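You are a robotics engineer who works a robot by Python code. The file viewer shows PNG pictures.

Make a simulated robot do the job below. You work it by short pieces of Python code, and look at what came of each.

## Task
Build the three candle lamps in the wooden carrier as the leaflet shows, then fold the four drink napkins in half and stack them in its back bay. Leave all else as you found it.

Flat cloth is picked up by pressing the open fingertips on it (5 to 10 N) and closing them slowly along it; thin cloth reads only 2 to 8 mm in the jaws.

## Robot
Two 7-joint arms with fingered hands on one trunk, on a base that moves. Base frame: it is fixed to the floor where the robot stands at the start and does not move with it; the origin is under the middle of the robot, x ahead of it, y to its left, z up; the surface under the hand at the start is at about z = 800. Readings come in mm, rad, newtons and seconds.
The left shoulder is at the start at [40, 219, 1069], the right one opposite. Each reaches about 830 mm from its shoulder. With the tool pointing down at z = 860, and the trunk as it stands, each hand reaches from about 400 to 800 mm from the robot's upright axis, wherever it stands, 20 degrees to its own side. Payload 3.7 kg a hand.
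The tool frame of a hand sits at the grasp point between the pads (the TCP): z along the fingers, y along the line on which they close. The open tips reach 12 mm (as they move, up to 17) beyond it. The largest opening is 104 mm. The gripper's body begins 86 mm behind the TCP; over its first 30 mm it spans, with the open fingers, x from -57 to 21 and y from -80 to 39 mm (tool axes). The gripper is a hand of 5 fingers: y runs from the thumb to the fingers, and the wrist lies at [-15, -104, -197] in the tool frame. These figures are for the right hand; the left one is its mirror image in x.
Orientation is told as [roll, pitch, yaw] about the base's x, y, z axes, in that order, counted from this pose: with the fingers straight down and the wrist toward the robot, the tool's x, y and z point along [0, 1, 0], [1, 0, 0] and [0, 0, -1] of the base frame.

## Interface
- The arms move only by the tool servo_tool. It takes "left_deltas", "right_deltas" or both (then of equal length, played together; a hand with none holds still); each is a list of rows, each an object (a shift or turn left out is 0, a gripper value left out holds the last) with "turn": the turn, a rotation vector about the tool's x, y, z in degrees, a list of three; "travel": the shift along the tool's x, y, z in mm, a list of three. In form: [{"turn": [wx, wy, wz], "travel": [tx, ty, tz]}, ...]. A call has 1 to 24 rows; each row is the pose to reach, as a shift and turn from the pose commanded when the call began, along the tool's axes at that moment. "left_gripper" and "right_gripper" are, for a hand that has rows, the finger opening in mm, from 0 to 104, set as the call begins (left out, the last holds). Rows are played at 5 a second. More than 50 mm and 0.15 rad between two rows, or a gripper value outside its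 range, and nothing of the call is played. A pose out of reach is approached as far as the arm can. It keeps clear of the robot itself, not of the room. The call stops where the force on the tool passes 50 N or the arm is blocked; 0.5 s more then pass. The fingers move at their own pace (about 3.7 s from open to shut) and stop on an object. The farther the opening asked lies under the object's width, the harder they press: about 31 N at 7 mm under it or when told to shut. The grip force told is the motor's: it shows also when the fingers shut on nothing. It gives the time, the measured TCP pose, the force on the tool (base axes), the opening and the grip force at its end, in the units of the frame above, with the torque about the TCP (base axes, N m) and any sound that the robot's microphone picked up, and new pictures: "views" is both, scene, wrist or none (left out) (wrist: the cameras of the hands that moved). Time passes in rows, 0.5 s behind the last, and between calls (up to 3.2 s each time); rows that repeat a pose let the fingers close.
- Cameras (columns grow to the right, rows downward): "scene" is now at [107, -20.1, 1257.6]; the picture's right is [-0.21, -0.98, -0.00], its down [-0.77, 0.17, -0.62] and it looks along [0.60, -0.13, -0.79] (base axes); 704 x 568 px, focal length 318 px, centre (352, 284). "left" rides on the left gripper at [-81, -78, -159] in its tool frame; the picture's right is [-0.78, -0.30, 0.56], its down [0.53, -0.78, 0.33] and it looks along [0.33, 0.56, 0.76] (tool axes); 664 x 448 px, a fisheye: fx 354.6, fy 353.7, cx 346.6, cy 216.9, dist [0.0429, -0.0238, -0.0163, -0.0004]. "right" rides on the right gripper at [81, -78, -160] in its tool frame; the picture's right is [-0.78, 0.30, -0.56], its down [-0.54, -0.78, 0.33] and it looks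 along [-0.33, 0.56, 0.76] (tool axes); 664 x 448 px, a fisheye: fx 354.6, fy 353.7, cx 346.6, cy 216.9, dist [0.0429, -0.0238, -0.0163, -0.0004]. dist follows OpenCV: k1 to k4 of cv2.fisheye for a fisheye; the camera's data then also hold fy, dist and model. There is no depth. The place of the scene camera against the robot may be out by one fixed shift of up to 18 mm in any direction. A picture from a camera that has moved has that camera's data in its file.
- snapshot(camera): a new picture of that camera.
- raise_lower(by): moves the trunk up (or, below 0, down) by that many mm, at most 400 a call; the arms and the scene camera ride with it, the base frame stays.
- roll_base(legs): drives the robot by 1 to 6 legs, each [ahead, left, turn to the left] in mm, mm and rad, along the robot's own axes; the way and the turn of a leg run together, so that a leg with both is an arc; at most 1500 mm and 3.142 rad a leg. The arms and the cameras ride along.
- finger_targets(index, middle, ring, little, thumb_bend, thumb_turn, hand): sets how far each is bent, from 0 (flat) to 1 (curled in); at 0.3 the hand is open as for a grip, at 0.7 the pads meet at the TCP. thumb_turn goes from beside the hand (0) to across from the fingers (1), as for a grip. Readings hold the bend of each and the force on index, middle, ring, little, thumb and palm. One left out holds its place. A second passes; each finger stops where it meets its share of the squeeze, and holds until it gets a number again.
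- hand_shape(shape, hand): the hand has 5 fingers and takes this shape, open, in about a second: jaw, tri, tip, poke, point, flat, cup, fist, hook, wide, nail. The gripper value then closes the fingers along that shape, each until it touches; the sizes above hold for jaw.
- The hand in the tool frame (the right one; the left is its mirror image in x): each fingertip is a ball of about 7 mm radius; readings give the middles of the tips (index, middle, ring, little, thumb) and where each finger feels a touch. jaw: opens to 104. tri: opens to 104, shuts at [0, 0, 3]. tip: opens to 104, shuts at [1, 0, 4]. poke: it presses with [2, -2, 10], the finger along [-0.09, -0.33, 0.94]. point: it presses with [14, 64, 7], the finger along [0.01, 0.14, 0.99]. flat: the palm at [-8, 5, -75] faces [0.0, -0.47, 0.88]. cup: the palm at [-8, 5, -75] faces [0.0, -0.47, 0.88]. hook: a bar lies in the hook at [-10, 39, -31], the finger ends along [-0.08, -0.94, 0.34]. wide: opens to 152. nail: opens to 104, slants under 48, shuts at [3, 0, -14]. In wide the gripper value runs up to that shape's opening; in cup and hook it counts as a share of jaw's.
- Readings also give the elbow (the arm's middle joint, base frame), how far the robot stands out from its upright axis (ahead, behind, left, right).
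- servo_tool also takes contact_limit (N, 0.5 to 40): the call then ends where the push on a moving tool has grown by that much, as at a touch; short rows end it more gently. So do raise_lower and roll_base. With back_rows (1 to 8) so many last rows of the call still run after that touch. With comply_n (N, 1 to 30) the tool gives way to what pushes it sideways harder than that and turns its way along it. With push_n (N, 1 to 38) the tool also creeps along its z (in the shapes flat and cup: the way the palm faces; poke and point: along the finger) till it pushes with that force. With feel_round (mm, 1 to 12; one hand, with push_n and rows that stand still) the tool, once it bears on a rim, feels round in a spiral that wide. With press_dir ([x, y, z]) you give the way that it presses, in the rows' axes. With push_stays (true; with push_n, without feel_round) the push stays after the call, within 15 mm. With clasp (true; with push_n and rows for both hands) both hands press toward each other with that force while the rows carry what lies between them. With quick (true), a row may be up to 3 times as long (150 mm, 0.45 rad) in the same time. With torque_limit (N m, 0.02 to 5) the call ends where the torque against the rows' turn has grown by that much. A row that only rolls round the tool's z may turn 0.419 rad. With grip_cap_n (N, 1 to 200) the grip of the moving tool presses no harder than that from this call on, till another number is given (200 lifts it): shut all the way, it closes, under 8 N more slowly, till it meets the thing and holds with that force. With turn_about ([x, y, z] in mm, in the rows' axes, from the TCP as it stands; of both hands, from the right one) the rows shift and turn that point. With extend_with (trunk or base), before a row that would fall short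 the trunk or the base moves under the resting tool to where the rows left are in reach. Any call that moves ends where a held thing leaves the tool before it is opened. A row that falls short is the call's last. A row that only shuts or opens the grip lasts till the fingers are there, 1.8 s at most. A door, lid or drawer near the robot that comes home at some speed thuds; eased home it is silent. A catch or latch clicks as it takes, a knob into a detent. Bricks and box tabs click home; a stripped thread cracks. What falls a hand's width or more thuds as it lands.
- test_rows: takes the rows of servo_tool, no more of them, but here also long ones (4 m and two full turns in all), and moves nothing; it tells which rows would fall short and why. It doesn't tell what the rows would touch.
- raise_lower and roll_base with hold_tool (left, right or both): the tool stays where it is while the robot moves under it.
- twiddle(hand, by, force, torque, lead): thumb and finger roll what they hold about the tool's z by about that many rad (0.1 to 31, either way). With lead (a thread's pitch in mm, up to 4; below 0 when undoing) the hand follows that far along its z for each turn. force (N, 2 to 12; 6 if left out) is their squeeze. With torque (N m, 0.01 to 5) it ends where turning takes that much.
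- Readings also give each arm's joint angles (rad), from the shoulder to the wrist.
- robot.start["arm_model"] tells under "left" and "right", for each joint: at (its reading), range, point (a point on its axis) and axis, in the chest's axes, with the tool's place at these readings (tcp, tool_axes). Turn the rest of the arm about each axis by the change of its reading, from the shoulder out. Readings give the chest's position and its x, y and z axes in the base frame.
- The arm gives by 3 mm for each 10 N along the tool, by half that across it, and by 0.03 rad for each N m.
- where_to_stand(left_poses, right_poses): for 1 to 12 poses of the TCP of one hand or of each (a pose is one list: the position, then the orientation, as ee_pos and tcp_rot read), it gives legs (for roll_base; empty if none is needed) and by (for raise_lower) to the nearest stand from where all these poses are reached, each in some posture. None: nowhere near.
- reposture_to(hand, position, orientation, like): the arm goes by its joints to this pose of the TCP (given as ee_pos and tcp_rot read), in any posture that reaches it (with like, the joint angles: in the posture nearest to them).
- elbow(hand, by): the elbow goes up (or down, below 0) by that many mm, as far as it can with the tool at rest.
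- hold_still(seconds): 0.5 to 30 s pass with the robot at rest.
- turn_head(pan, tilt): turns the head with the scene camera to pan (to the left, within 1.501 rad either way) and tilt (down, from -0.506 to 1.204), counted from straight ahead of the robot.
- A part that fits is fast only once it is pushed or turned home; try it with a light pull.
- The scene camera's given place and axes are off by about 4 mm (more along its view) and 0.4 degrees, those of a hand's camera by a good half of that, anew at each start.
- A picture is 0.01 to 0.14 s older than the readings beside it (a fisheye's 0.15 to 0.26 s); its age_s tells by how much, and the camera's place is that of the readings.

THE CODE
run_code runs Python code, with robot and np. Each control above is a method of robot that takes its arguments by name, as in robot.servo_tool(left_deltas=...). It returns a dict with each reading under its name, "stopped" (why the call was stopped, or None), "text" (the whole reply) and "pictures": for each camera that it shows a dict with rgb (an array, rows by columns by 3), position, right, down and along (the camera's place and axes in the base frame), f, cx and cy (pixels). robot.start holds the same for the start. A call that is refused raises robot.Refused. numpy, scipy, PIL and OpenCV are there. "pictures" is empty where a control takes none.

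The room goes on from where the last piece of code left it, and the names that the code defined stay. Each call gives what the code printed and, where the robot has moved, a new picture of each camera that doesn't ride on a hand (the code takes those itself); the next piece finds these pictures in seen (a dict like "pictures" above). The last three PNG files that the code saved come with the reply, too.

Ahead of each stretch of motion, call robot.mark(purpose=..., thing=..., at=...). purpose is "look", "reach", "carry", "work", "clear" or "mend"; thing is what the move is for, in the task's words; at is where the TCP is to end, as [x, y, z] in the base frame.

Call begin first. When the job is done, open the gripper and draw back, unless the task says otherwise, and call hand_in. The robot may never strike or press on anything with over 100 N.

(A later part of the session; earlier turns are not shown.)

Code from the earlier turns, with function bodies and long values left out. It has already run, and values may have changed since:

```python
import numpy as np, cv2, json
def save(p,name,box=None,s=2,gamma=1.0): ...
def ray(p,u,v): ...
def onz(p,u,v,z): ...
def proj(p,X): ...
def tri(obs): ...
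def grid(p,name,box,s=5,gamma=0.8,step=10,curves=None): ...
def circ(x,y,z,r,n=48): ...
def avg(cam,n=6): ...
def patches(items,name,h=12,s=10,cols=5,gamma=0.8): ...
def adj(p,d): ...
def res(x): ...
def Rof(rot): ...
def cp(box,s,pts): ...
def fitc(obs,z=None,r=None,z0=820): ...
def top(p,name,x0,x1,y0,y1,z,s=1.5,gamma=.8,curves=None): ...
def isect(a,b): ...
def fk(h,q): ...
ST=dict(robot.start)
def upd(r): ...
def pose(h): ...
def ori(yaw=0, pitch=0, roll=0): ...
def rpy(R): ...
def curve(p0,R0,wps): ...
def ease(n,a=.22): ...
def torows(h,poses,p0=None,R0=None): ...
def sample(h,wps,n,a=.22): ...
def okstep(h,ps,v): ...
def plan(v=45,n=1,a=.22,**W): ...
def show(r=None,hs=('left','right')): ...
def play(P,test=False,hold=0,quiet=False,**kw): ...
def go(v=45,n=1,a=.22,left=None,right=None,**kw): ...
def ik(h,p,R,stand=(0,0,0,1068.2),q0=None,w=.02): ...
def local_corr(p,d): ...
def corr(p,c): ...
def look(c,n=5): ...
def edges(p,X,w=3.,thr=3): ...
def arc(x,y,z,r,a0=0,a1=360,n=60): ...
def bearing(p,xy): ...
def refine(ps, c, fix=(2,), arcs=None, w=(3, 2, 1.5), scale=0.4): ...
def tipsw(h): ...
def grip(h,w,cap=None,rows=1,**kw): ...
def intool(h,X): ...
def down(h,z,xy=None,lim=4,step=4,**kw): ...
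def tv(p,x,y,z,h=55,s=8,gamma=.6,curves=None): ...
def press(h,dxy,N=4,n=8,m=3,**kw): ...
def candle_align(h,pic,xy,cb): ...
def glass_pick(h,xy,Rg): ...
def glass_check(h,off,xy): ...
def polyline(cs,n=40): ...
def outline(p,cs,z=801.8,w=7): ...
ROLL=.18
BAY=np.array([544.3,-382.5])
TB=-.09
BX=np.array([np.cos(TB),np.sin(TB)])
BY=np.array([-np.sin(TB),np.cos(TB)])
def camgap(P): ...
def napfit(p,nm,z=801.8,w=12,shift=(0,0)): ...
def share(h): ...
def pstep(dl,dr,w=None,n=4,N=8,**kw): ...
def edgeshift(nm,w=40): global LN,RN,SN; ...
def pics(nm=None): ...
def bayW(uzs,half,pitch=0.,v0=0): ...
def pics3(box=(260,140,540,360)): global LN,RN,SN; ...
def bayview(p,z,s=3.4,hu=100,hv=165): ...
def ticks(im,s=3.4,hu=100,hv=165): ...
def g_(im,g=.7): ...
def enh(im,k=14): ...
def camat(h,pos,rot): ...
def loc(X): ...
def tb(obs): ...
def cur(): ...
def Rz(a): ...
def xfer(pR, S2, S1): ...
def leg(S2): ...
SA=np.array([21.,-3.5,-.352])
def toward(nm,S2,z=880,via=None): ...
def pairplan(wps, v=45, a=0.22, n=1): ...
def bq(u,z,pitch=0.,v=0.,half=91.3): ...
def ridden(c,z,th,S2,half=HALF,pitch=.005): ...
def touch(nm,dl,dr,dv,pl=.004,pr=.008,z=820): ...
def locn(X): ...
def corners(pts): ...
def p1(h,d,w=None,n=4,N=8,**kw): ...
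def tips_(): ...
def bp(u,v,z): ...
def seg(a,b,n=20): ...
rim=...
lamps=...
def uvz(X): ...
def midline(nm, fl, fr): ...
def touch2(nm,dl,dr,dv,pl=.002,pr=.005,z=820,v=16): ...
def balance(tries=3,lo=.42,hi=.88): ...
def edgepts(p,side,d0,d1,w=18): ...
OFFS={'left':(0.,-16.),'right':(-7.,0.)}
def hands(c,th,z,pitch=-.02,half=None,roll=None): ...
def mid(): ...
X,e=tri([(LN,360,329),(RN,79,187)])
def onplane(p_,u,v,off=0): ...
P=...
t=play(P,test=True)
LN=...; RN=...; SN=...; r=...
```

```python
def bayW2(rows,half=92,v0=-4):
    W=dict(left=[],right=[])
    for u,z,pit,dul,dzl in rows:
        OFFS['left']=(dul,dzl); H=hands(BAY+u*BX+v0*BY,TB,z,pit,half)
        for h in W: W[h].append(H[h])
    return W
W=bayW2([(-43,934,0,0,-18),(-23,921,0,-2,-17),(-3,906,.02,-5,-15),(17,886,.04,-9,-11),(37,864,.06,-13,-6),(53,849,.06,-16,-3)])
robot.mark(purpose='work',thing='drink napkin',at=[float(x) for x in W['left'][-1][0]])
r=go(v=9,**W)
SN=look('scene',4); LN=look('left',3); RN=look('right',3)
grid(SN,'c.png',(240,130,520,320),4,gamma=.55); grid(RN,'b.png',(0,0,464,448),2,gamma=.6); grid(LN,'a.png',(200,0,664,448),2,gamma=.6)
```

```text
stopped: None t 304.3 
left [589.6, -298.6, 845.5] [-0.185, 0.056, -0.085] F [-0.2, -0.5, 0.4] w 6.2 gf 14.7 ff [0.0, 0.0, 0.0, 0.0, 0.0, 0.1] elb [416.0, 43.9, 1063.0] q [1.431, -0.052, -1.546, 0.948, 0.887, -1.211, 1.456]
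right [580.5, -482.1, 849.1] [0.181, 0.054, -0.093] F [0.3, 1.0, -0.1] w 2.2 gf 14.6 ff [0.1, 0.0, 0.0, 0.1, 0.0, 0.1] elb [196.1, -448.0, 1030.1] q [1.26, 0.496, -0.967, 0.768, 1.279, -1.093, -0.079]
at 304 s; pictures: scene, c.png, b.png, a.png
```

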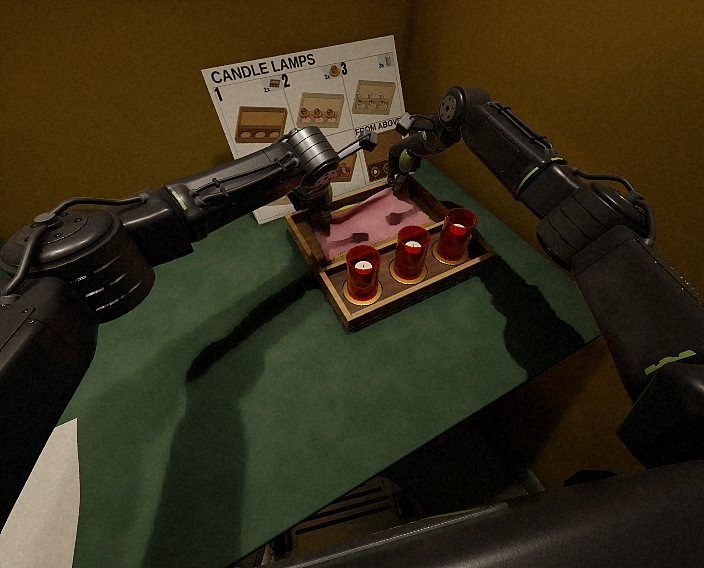

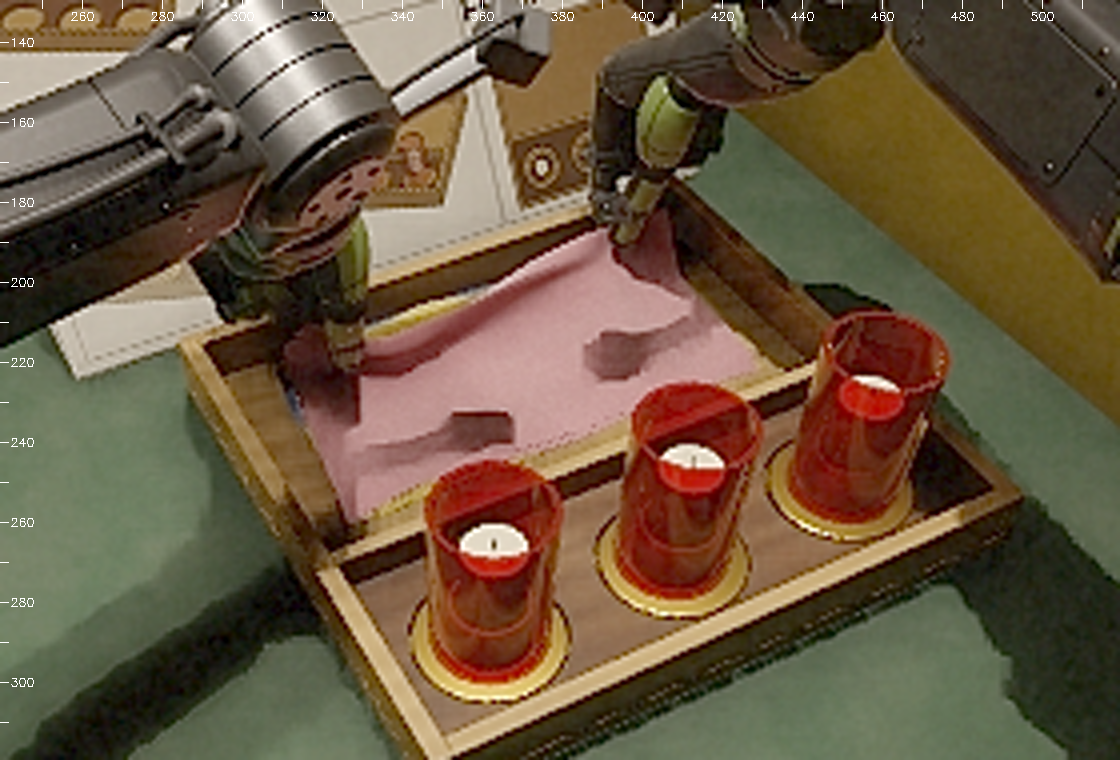

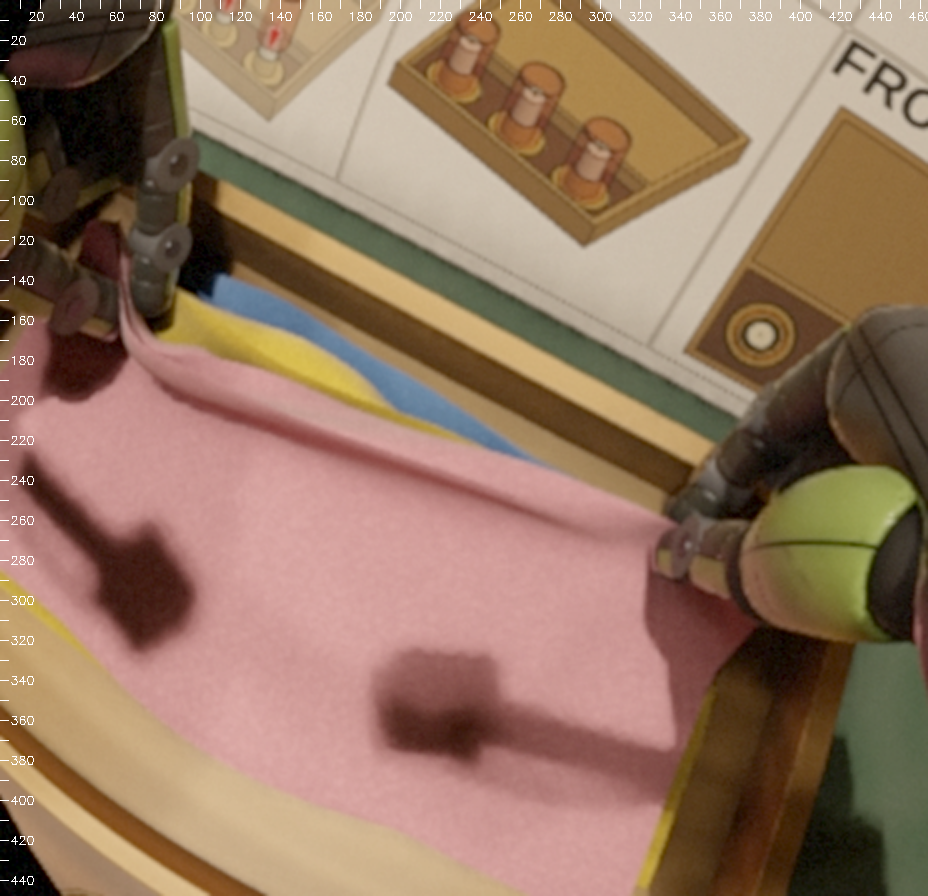

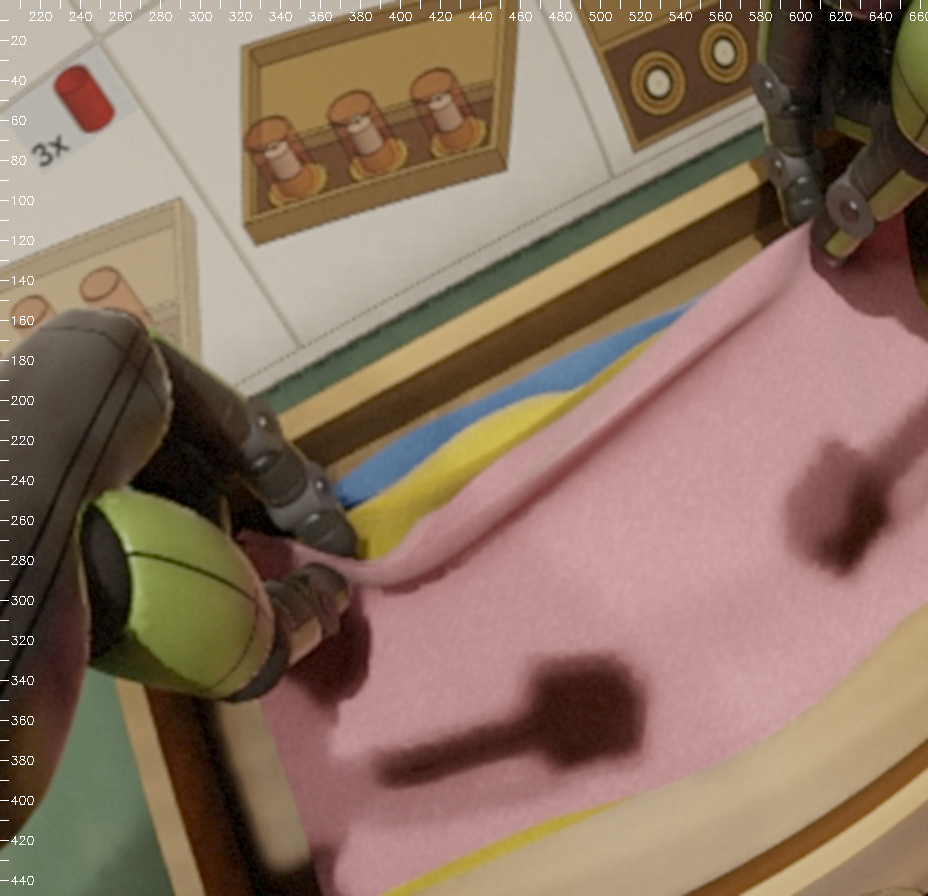

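```python
def bayH(h,rows,half=92,v0=-4):
    sg=1 if h=='left' else -1
    return [(np.r_[BAY+u*BX+(v0+sg*half)*BY,z],ori(TB,pit,-sg*ROLL)) for u,z,pit in rows]
WL=bayH('left',[(43,850,.06),(53,856,.06),(62,861,.05),(65,874,.04),(58,897,.02)]); WR=bayH('right',[(48,853,.06),(52,858,.06),(56,864,.05),(58,876,.04),(56,897,.02)])
robot.mark(purpose='clear',thing='drink napkin',at=[float(x) for x in WL[-1][0]])
r=grip(['left','right'],22,rows=3)
r=go(v=9,left=WL,right=WR)
OFFS={'left':(0.,0.),'right':(0.,0.)}
SN=look('scene',4); LN=look('left',3); RN=look('right',3)
grid(SN,'c.png',(240,130,520,320),4,gamma=.55); grid(RN,'b.png',(0,0,464,448),2,gamma=.6); grid(LN,'a.png',(200,0,664,448),2,gamma=.6)
```

```text
stopped: None t 305.7 
left [589.8, -298.4, 845.5] [-0.185, 0.056, -0.085] F [-0.2, -0.2, 0.3] w 23.8 gf 0.0 ff [0.0, 0.1, 0.0, 0.0, 0.1, 0.0] elb [416.0, 43.9, 1063.0] q [1.431, -0.051, -1.546, 0.948, 0.887, -1.211, 1.454]
right [581.3, -482.3, 848.9] [0.181, 0.054, -0.093] F [0.4, 0.2, 0.0] w 20.7 gf 0.0 ff [0.0, 0.0, 0.0, 0.0, 0.0, 0.0] elb [197.0, -446.9, 1030.0] q [1.262, 0.492, -0.967, 0.759, 1.281, -1.091, -0.084]
stopped: None t 308.0 
left [610.2, -299.7, 897.0] [-0.179, 0.021, -0.086] F [-0.1, 0.1, 0.4] w 23.8 gf 0.0 ff [0.0, 0.0, 0.0, 0.0, 0.0, 0.0] elb [416.0, 39.3, 1088.1] q [1.506, -0.068, -1.492, 0.89, 0.909, -1.25, 1.372]
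right [591.8, -483.1, 897.4] [0.18, 0.031, -0.091] F [0.5, 0.4, -0.2] w 20.7 gf 0.0 ff [0.0, 0.0, 0.0, 0.0, 0.1, 0.0] elb [204.9, -445.9, 1053.0] q [1.342, 0.476, -0.948, 0.738, 1.272, -1.148, -0.08]
at 308 s; pictures: scene, c.png, b.png, a.png
```

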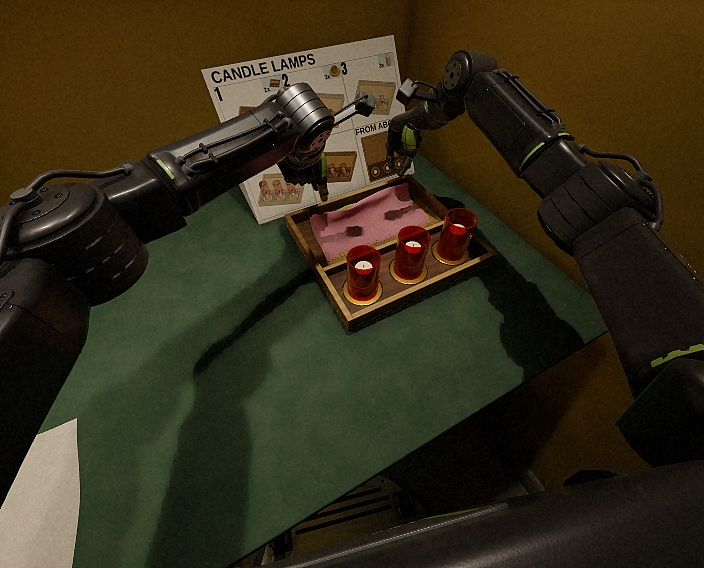

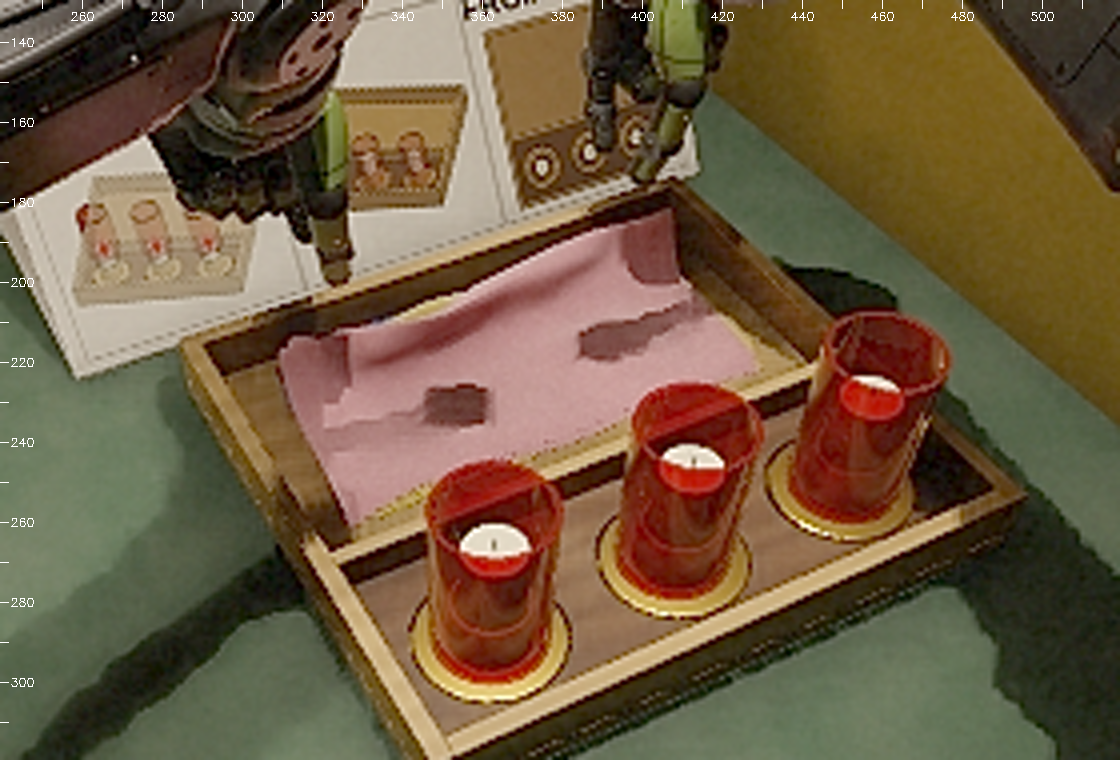

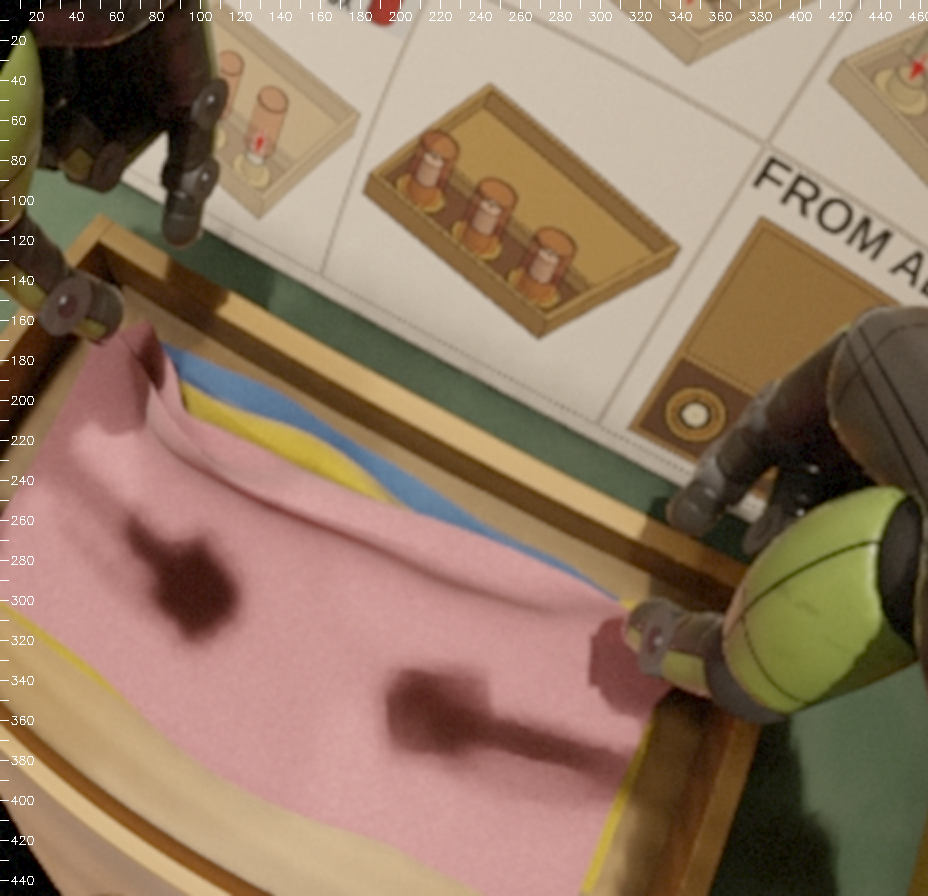

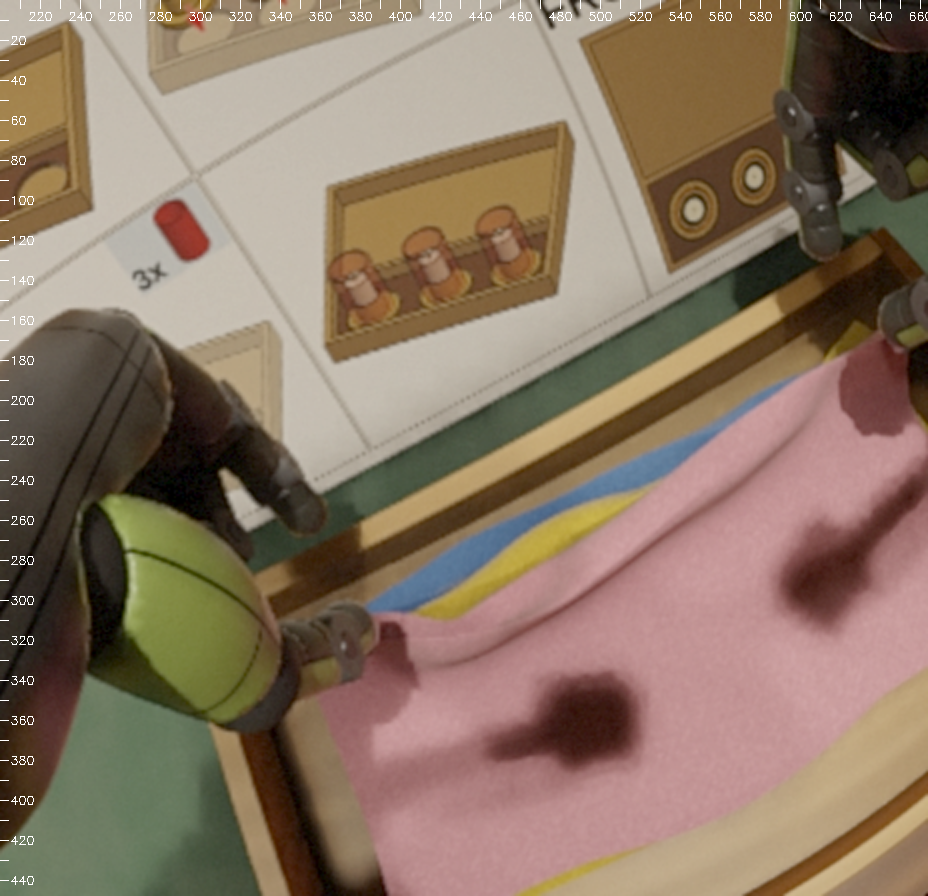

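```python
SN=look('scene',8); LN=look('left',5); RN=look('right',5)
grid(SN,'c.png',(295,170,435,270),9,gamma=.6); grid(LN,'a.png',(350,150,664,400),4,gamma=.7); grid(RN,'b.png',(30,140,350,380),4,gamma=.7)
```

```text
at 308 s; pictures: c.png, a.png, b.png
```

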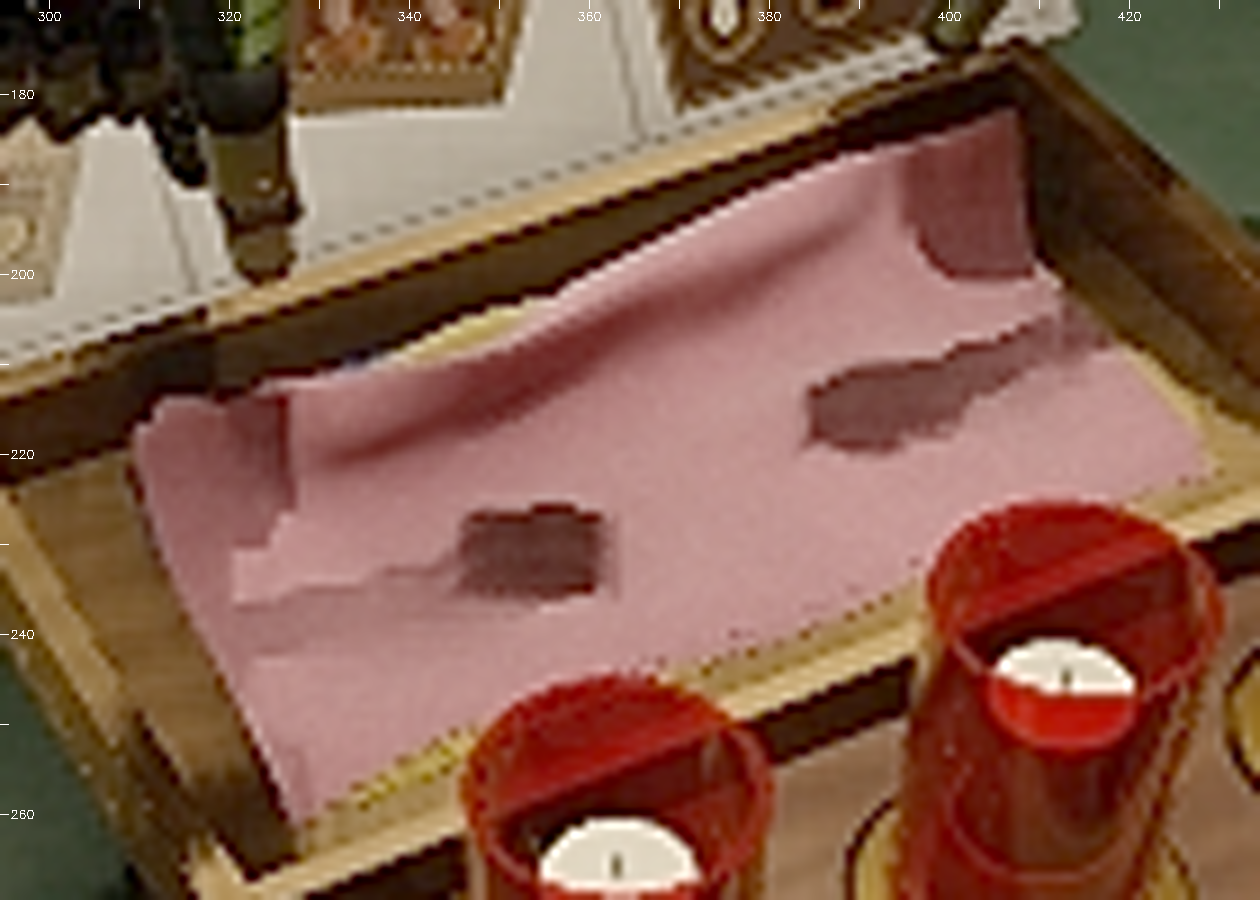

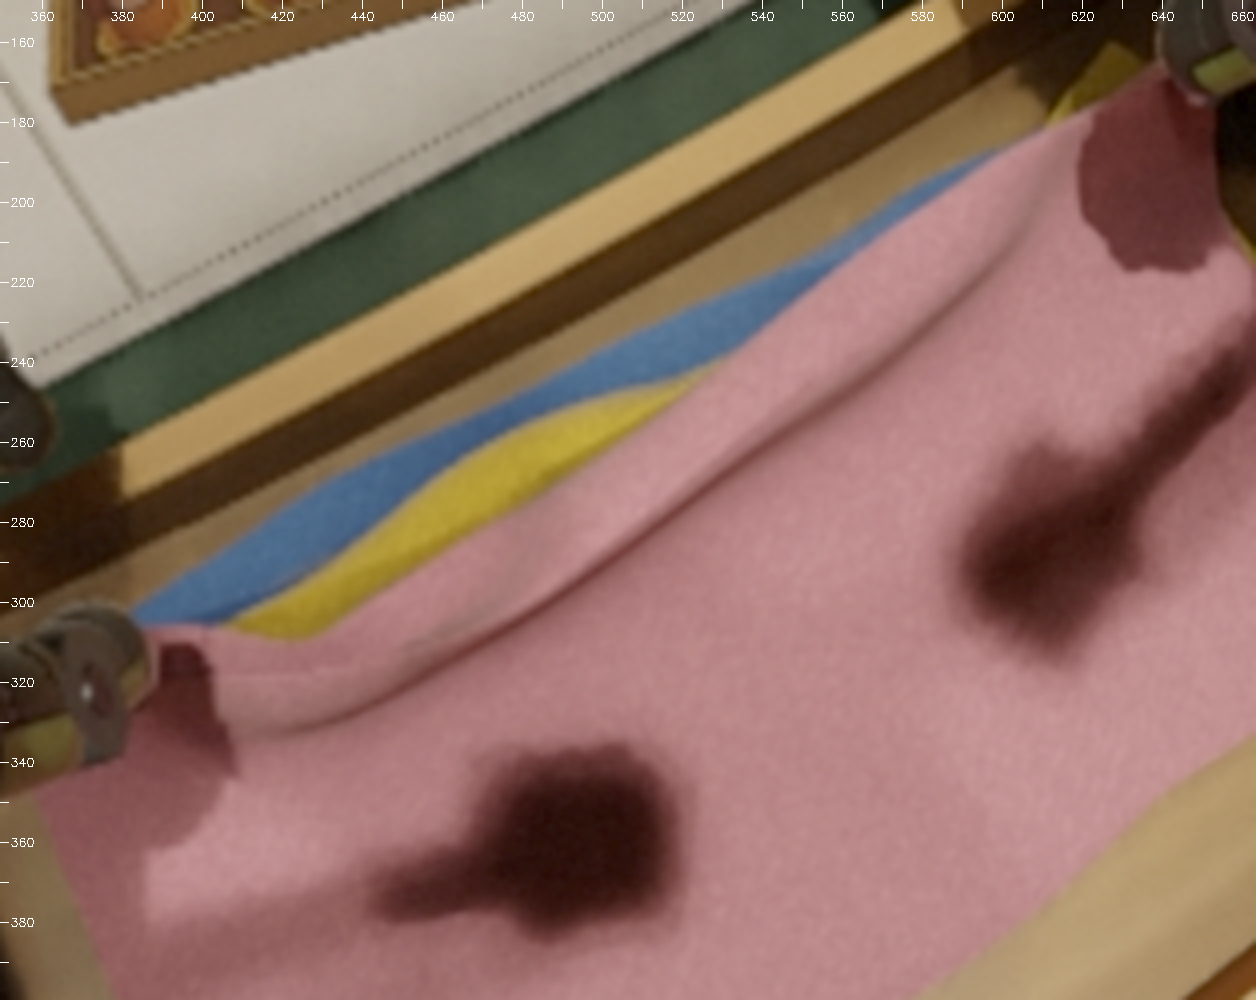

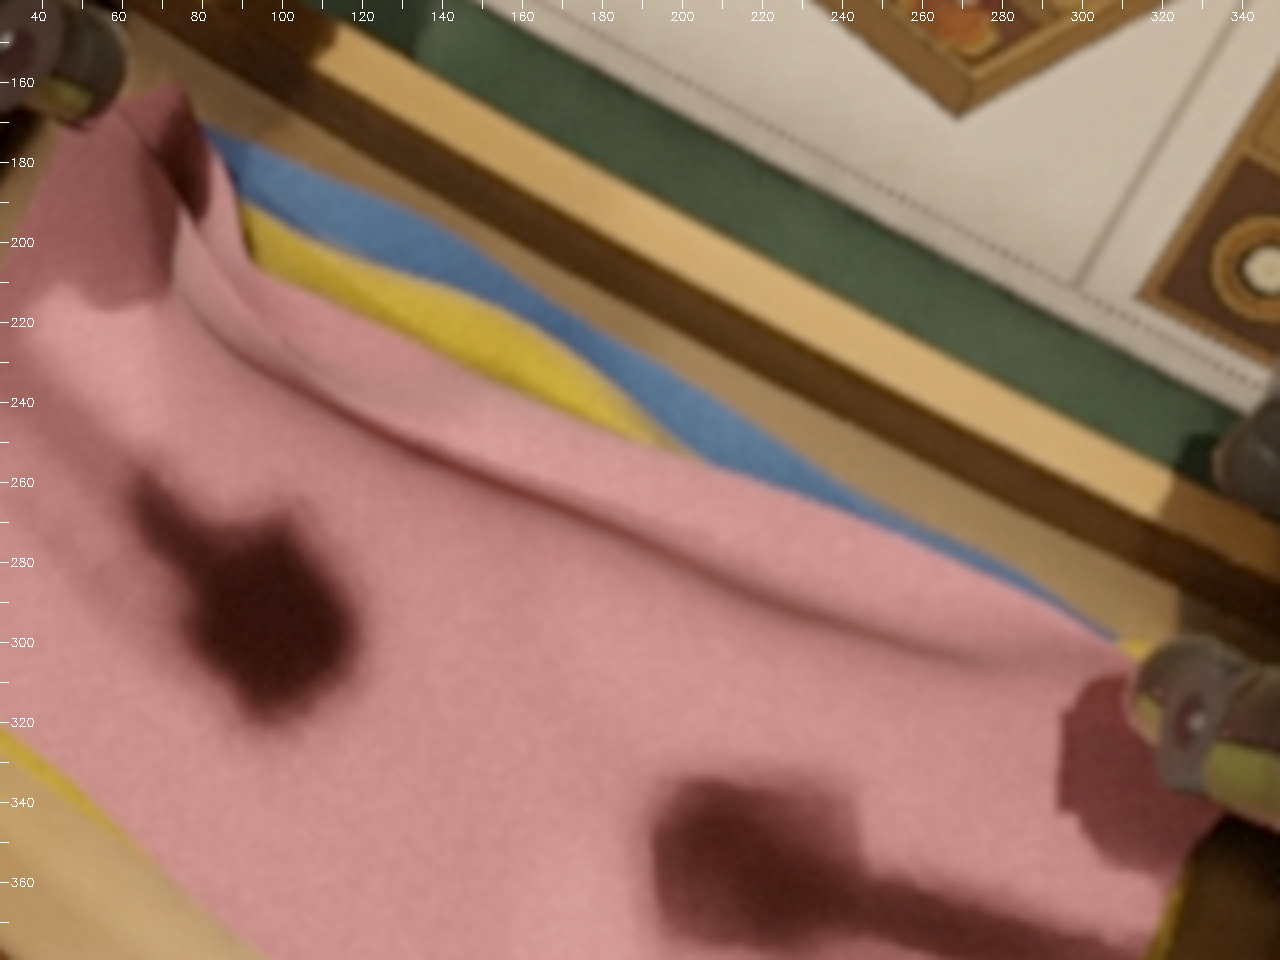

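```python
for a,b in[((495,359),(97,296)),((608,290),(215,355)),((421,309),(94,206))]:
    X,e=tri([(LN,*a),(RN,*b)]); print('pt',uvz(X),e)
dl=np.array([(405,334),(420,333),(440,327),(470,308),(500,286),(530,262),(560,242),(590,218),(610,192)],float)
bk=np.array([(385,306),(405,306),(425,309),(450,294),(480,274),(510,255),(540,231),(570,207),(600,188),(630,170)],float)
for z in(835,845):
    print('face',z,[uvz(onz(LN,u,v,z))[:2].round(0).tolist() for u,v in dl]); print('back',z,[uvz(onz(LN,u,v,z))[:2].round(0).tolist() for u,v in bk])
def atu(p_,a,b,U):
    d=ray(p_,a,b); o=np.array(p_['position']); return uvz(o+d*(U-(o[:2]-BAY)@BX)/(d[:2]@BX))
for a,b,U in[(312,214,58),(324,212,48),(340,209.5,40),(352,205.5,42),(365,198,48),(380,190,54),(395,185.5,57),(407,182,58)]: print('sil',atu(SN,a,b,U))
for a,b,U in[(331,221,33),(345,217,30),(358,211,33),(375,202,40)]: print('foot',atu(SN,a,b,U))
```

```text
pt [ -4.9  38.9 814.5] [0.1 0.1]
pt [ -1.5 -53.6 816.6] [0.4 0.4]
pt [ 45.7  69.8 833.9] [0.2 0.2]
face 835 [[34.0, 86.0], [31.0, 77.0], [29.0, 63.0], [32.0, 40.0], [36.0, 16.0], [40.0, -10.0], [42.0, -35.0], [45.0, -63.0], [54.0, -89.0]]
back 835 [[58.0, 92.0], [52.0, 79.0], [44.0, 67.0], [46.0, 48.0], [49.0, 24.0], [51.0, -0.0], [56.0, -27.0], [60.0, -56.0], [60.0, -84.0], [59.0, -115.0]]
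face 845 [[32.0, 84.0], [29.0, 75.0], [27.0, 62.0], [30.0, 40.0], [33.0, 16.0], [38.0, -8.0], [39.0, -32.0], [43.0, -59.0], [51.0, -83.0]]
back 845 [[55.0, 90.0], [50.0, 77.0], [42.0, 66.0], [44.0, 47.0], [46.0, 24.0], [48.0, 1.0], [53.0, -24.0], [57.0, -52.0], [57.0, -79.0], [56.0, -108.0]]
sil [ 58.  107.9 844.1]
sil [ 48.   84.1 847.6]
sil [ 40.   50.1 847.1]
sil [ 42.   20.  845.3]
sil [ 48.  -15.5 848.5]
sil [ 54.  -57.4 851.6]
sil [ 57.  -99.5 847.7]
sil [  58.  -133.4  845.6]
foot [ 33.   75.7 830.8]
foot [ 30.   43.5 831.4]
foot [ 33.    9.9 832.8]
foot [ 40.  -37.3 835.3]
at 308 s; pictures: none, as the robot has not moved
```

```python
def bayR(h,rows,v0=-4):
    sg=1 if h=='left' else -1
    return [(np.r_[BAY+u*BX+(v0+sg*hf)*BY,z],ori(TB,pit,-sg*ro)) for u,z,pit,hf,ro in rows]
AL=bayR('left',[(28,884,.02,62,.35),(9,864,.02,40,.48),(9,850,.02,36,.5)]); AR=bayR('right',[(32,884,.02,62,.35),(16,864,.02,40,.48),(17,852,.02,36,.5)])
BL=bayR('left',[(24,843,.02,36,.5),(38,834,.02,36,.5),(41,825,.02,36,.5)]); BR=bayR('right',[(29,845,.02,36,.5),(41,835,.02,36,.5),(43,825,.02,36,.5)])
P=plan(16,left=AL+BL,right=AR+BR); print(camgap(P)); t=play(P,test=True)
```

```text
[81. 81. 81. 81. 81. 81. 81. 84. 83. 83. 83. 83. 83.]
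13 rows: every row is in reach
left fingertips at the last pose, as now bent (base frame): [[605.0, -358.0, 821.0], [588.0, -324.0, 862.0], [586.0, -306.0, 861.0], [586.0, -292.0, 861.0], [568.0, -354.0, 823.0]]
right fingertips at the last pose, as now bent (base frame): [[602.0, -426.0, 821.0], [578.0, -455.0, 862.0], [573.0, -474.0, 862.0], [571.0, -487.0, 861.0], [565.0, -423.0, 822.0]]
at 308 s; pictures: scene
```

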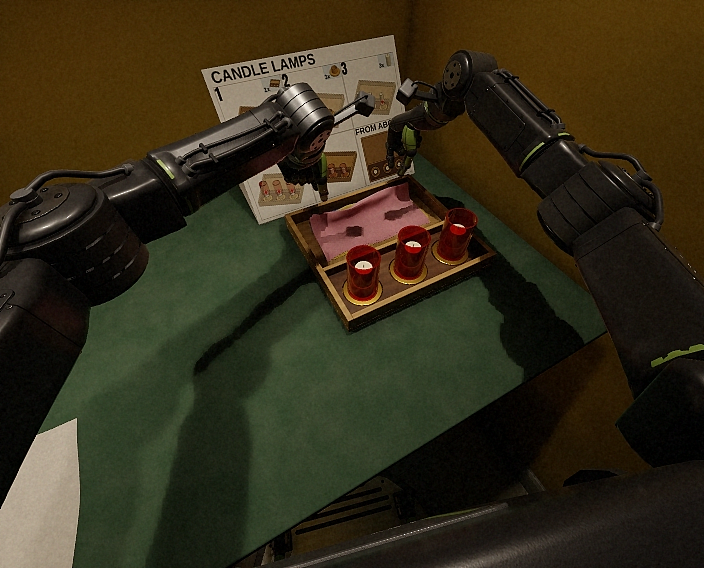

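```python
robot.mark(purpose='work',thing='drink napkin',at=[float(x) for x in BL[-1][0][:2]]+[832.])
r=go(v=20,left=AL,right=AR,left_gripper=13,right_gripper=13)
if not r['stopped']:
    r=go(v=5,a=.05,left=BL,right=BR,contact_limit=4)
print(uvz(pose('left')[0]),uvz(pose('right')[0]),ST['left_touch'],ST['right_touch'])
SN=look('scene',4); LN=look('left',3); RN=look('right',3)
grid(SN,'c.png',(280,150,460,290),6,gamma=.55); grid(RN,'b.png',(0,0,664,448),2,gamma=.6); grid(LN,'a.png',(0,0,664,448),2,gamma=.6)
```

```text
stopped: None t 309.7 
left [555.4, -351.3, 850.0] [-0.501, 0.023, -0.098] F [0.2, -0.1, 0.5] w 13.4 gf 0.1 ff [0.0, 0.1, 0.0, 0.0, 0.0, 0.0] elb [418.1, 58.0, 1037.0] q [1.346, -0.009, -1.508, 1.121, 0.71, -1.028, 1.752]
right [557.1, -424.0, 851.2] [0.503, 0.016, -0.087] F [0.7, 0.1, 0.7] w 13.2 gf 0.0 ff [0.0, 0.1, 0.1, 0.0, 0.0, 0.0] elb [157.0, -465.9, 994.0] q [1.093, 0.602, -0.848, 1.011, 1.487, -1.072, 0.04]
stopped: stopped in row 10 (right hand): the force on the tool changed by as much as was asked; the commanded pose now lies on the row's line, as far along as the tool got t 312.4 
left [587.2, -354.5, 829.2] [-0.499, 0.023, -0.089] F [-0.3, 0.3, 2.0] w 10.8 gf 0.0 ff [0.0, 0.0, 0.0, 0.0, 0.0, 0.1] elb [408.0, 42.9, 1028.1] q [1.316, -0.066, -1.492, 0.916, 0.735, -0.92, 1.642]
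right [583.8, -425.8, 831.4] [0.499, 0.014, -0.087] F [0.3, 0.8, 2.8] w 11.9 gf 0.1 ff [0.0, 0.1, 0.1, 0.1, 0.0, 0.0] elb [188.1, -441.9, 996.9] q [1.136, 0.48, -0.838, 0.773, 1.492, -1.051, -0.098]
[ 40.2  31.7 829.2] [ 43.2 -39.6 831.4] [None, None, None, None, [4.6, -8.4, 10.6]] [None, None, None, None, [-6.1, -27.5, 10.7]]
at 312 s; pictures: scene, c.png, b.png, a.png
```

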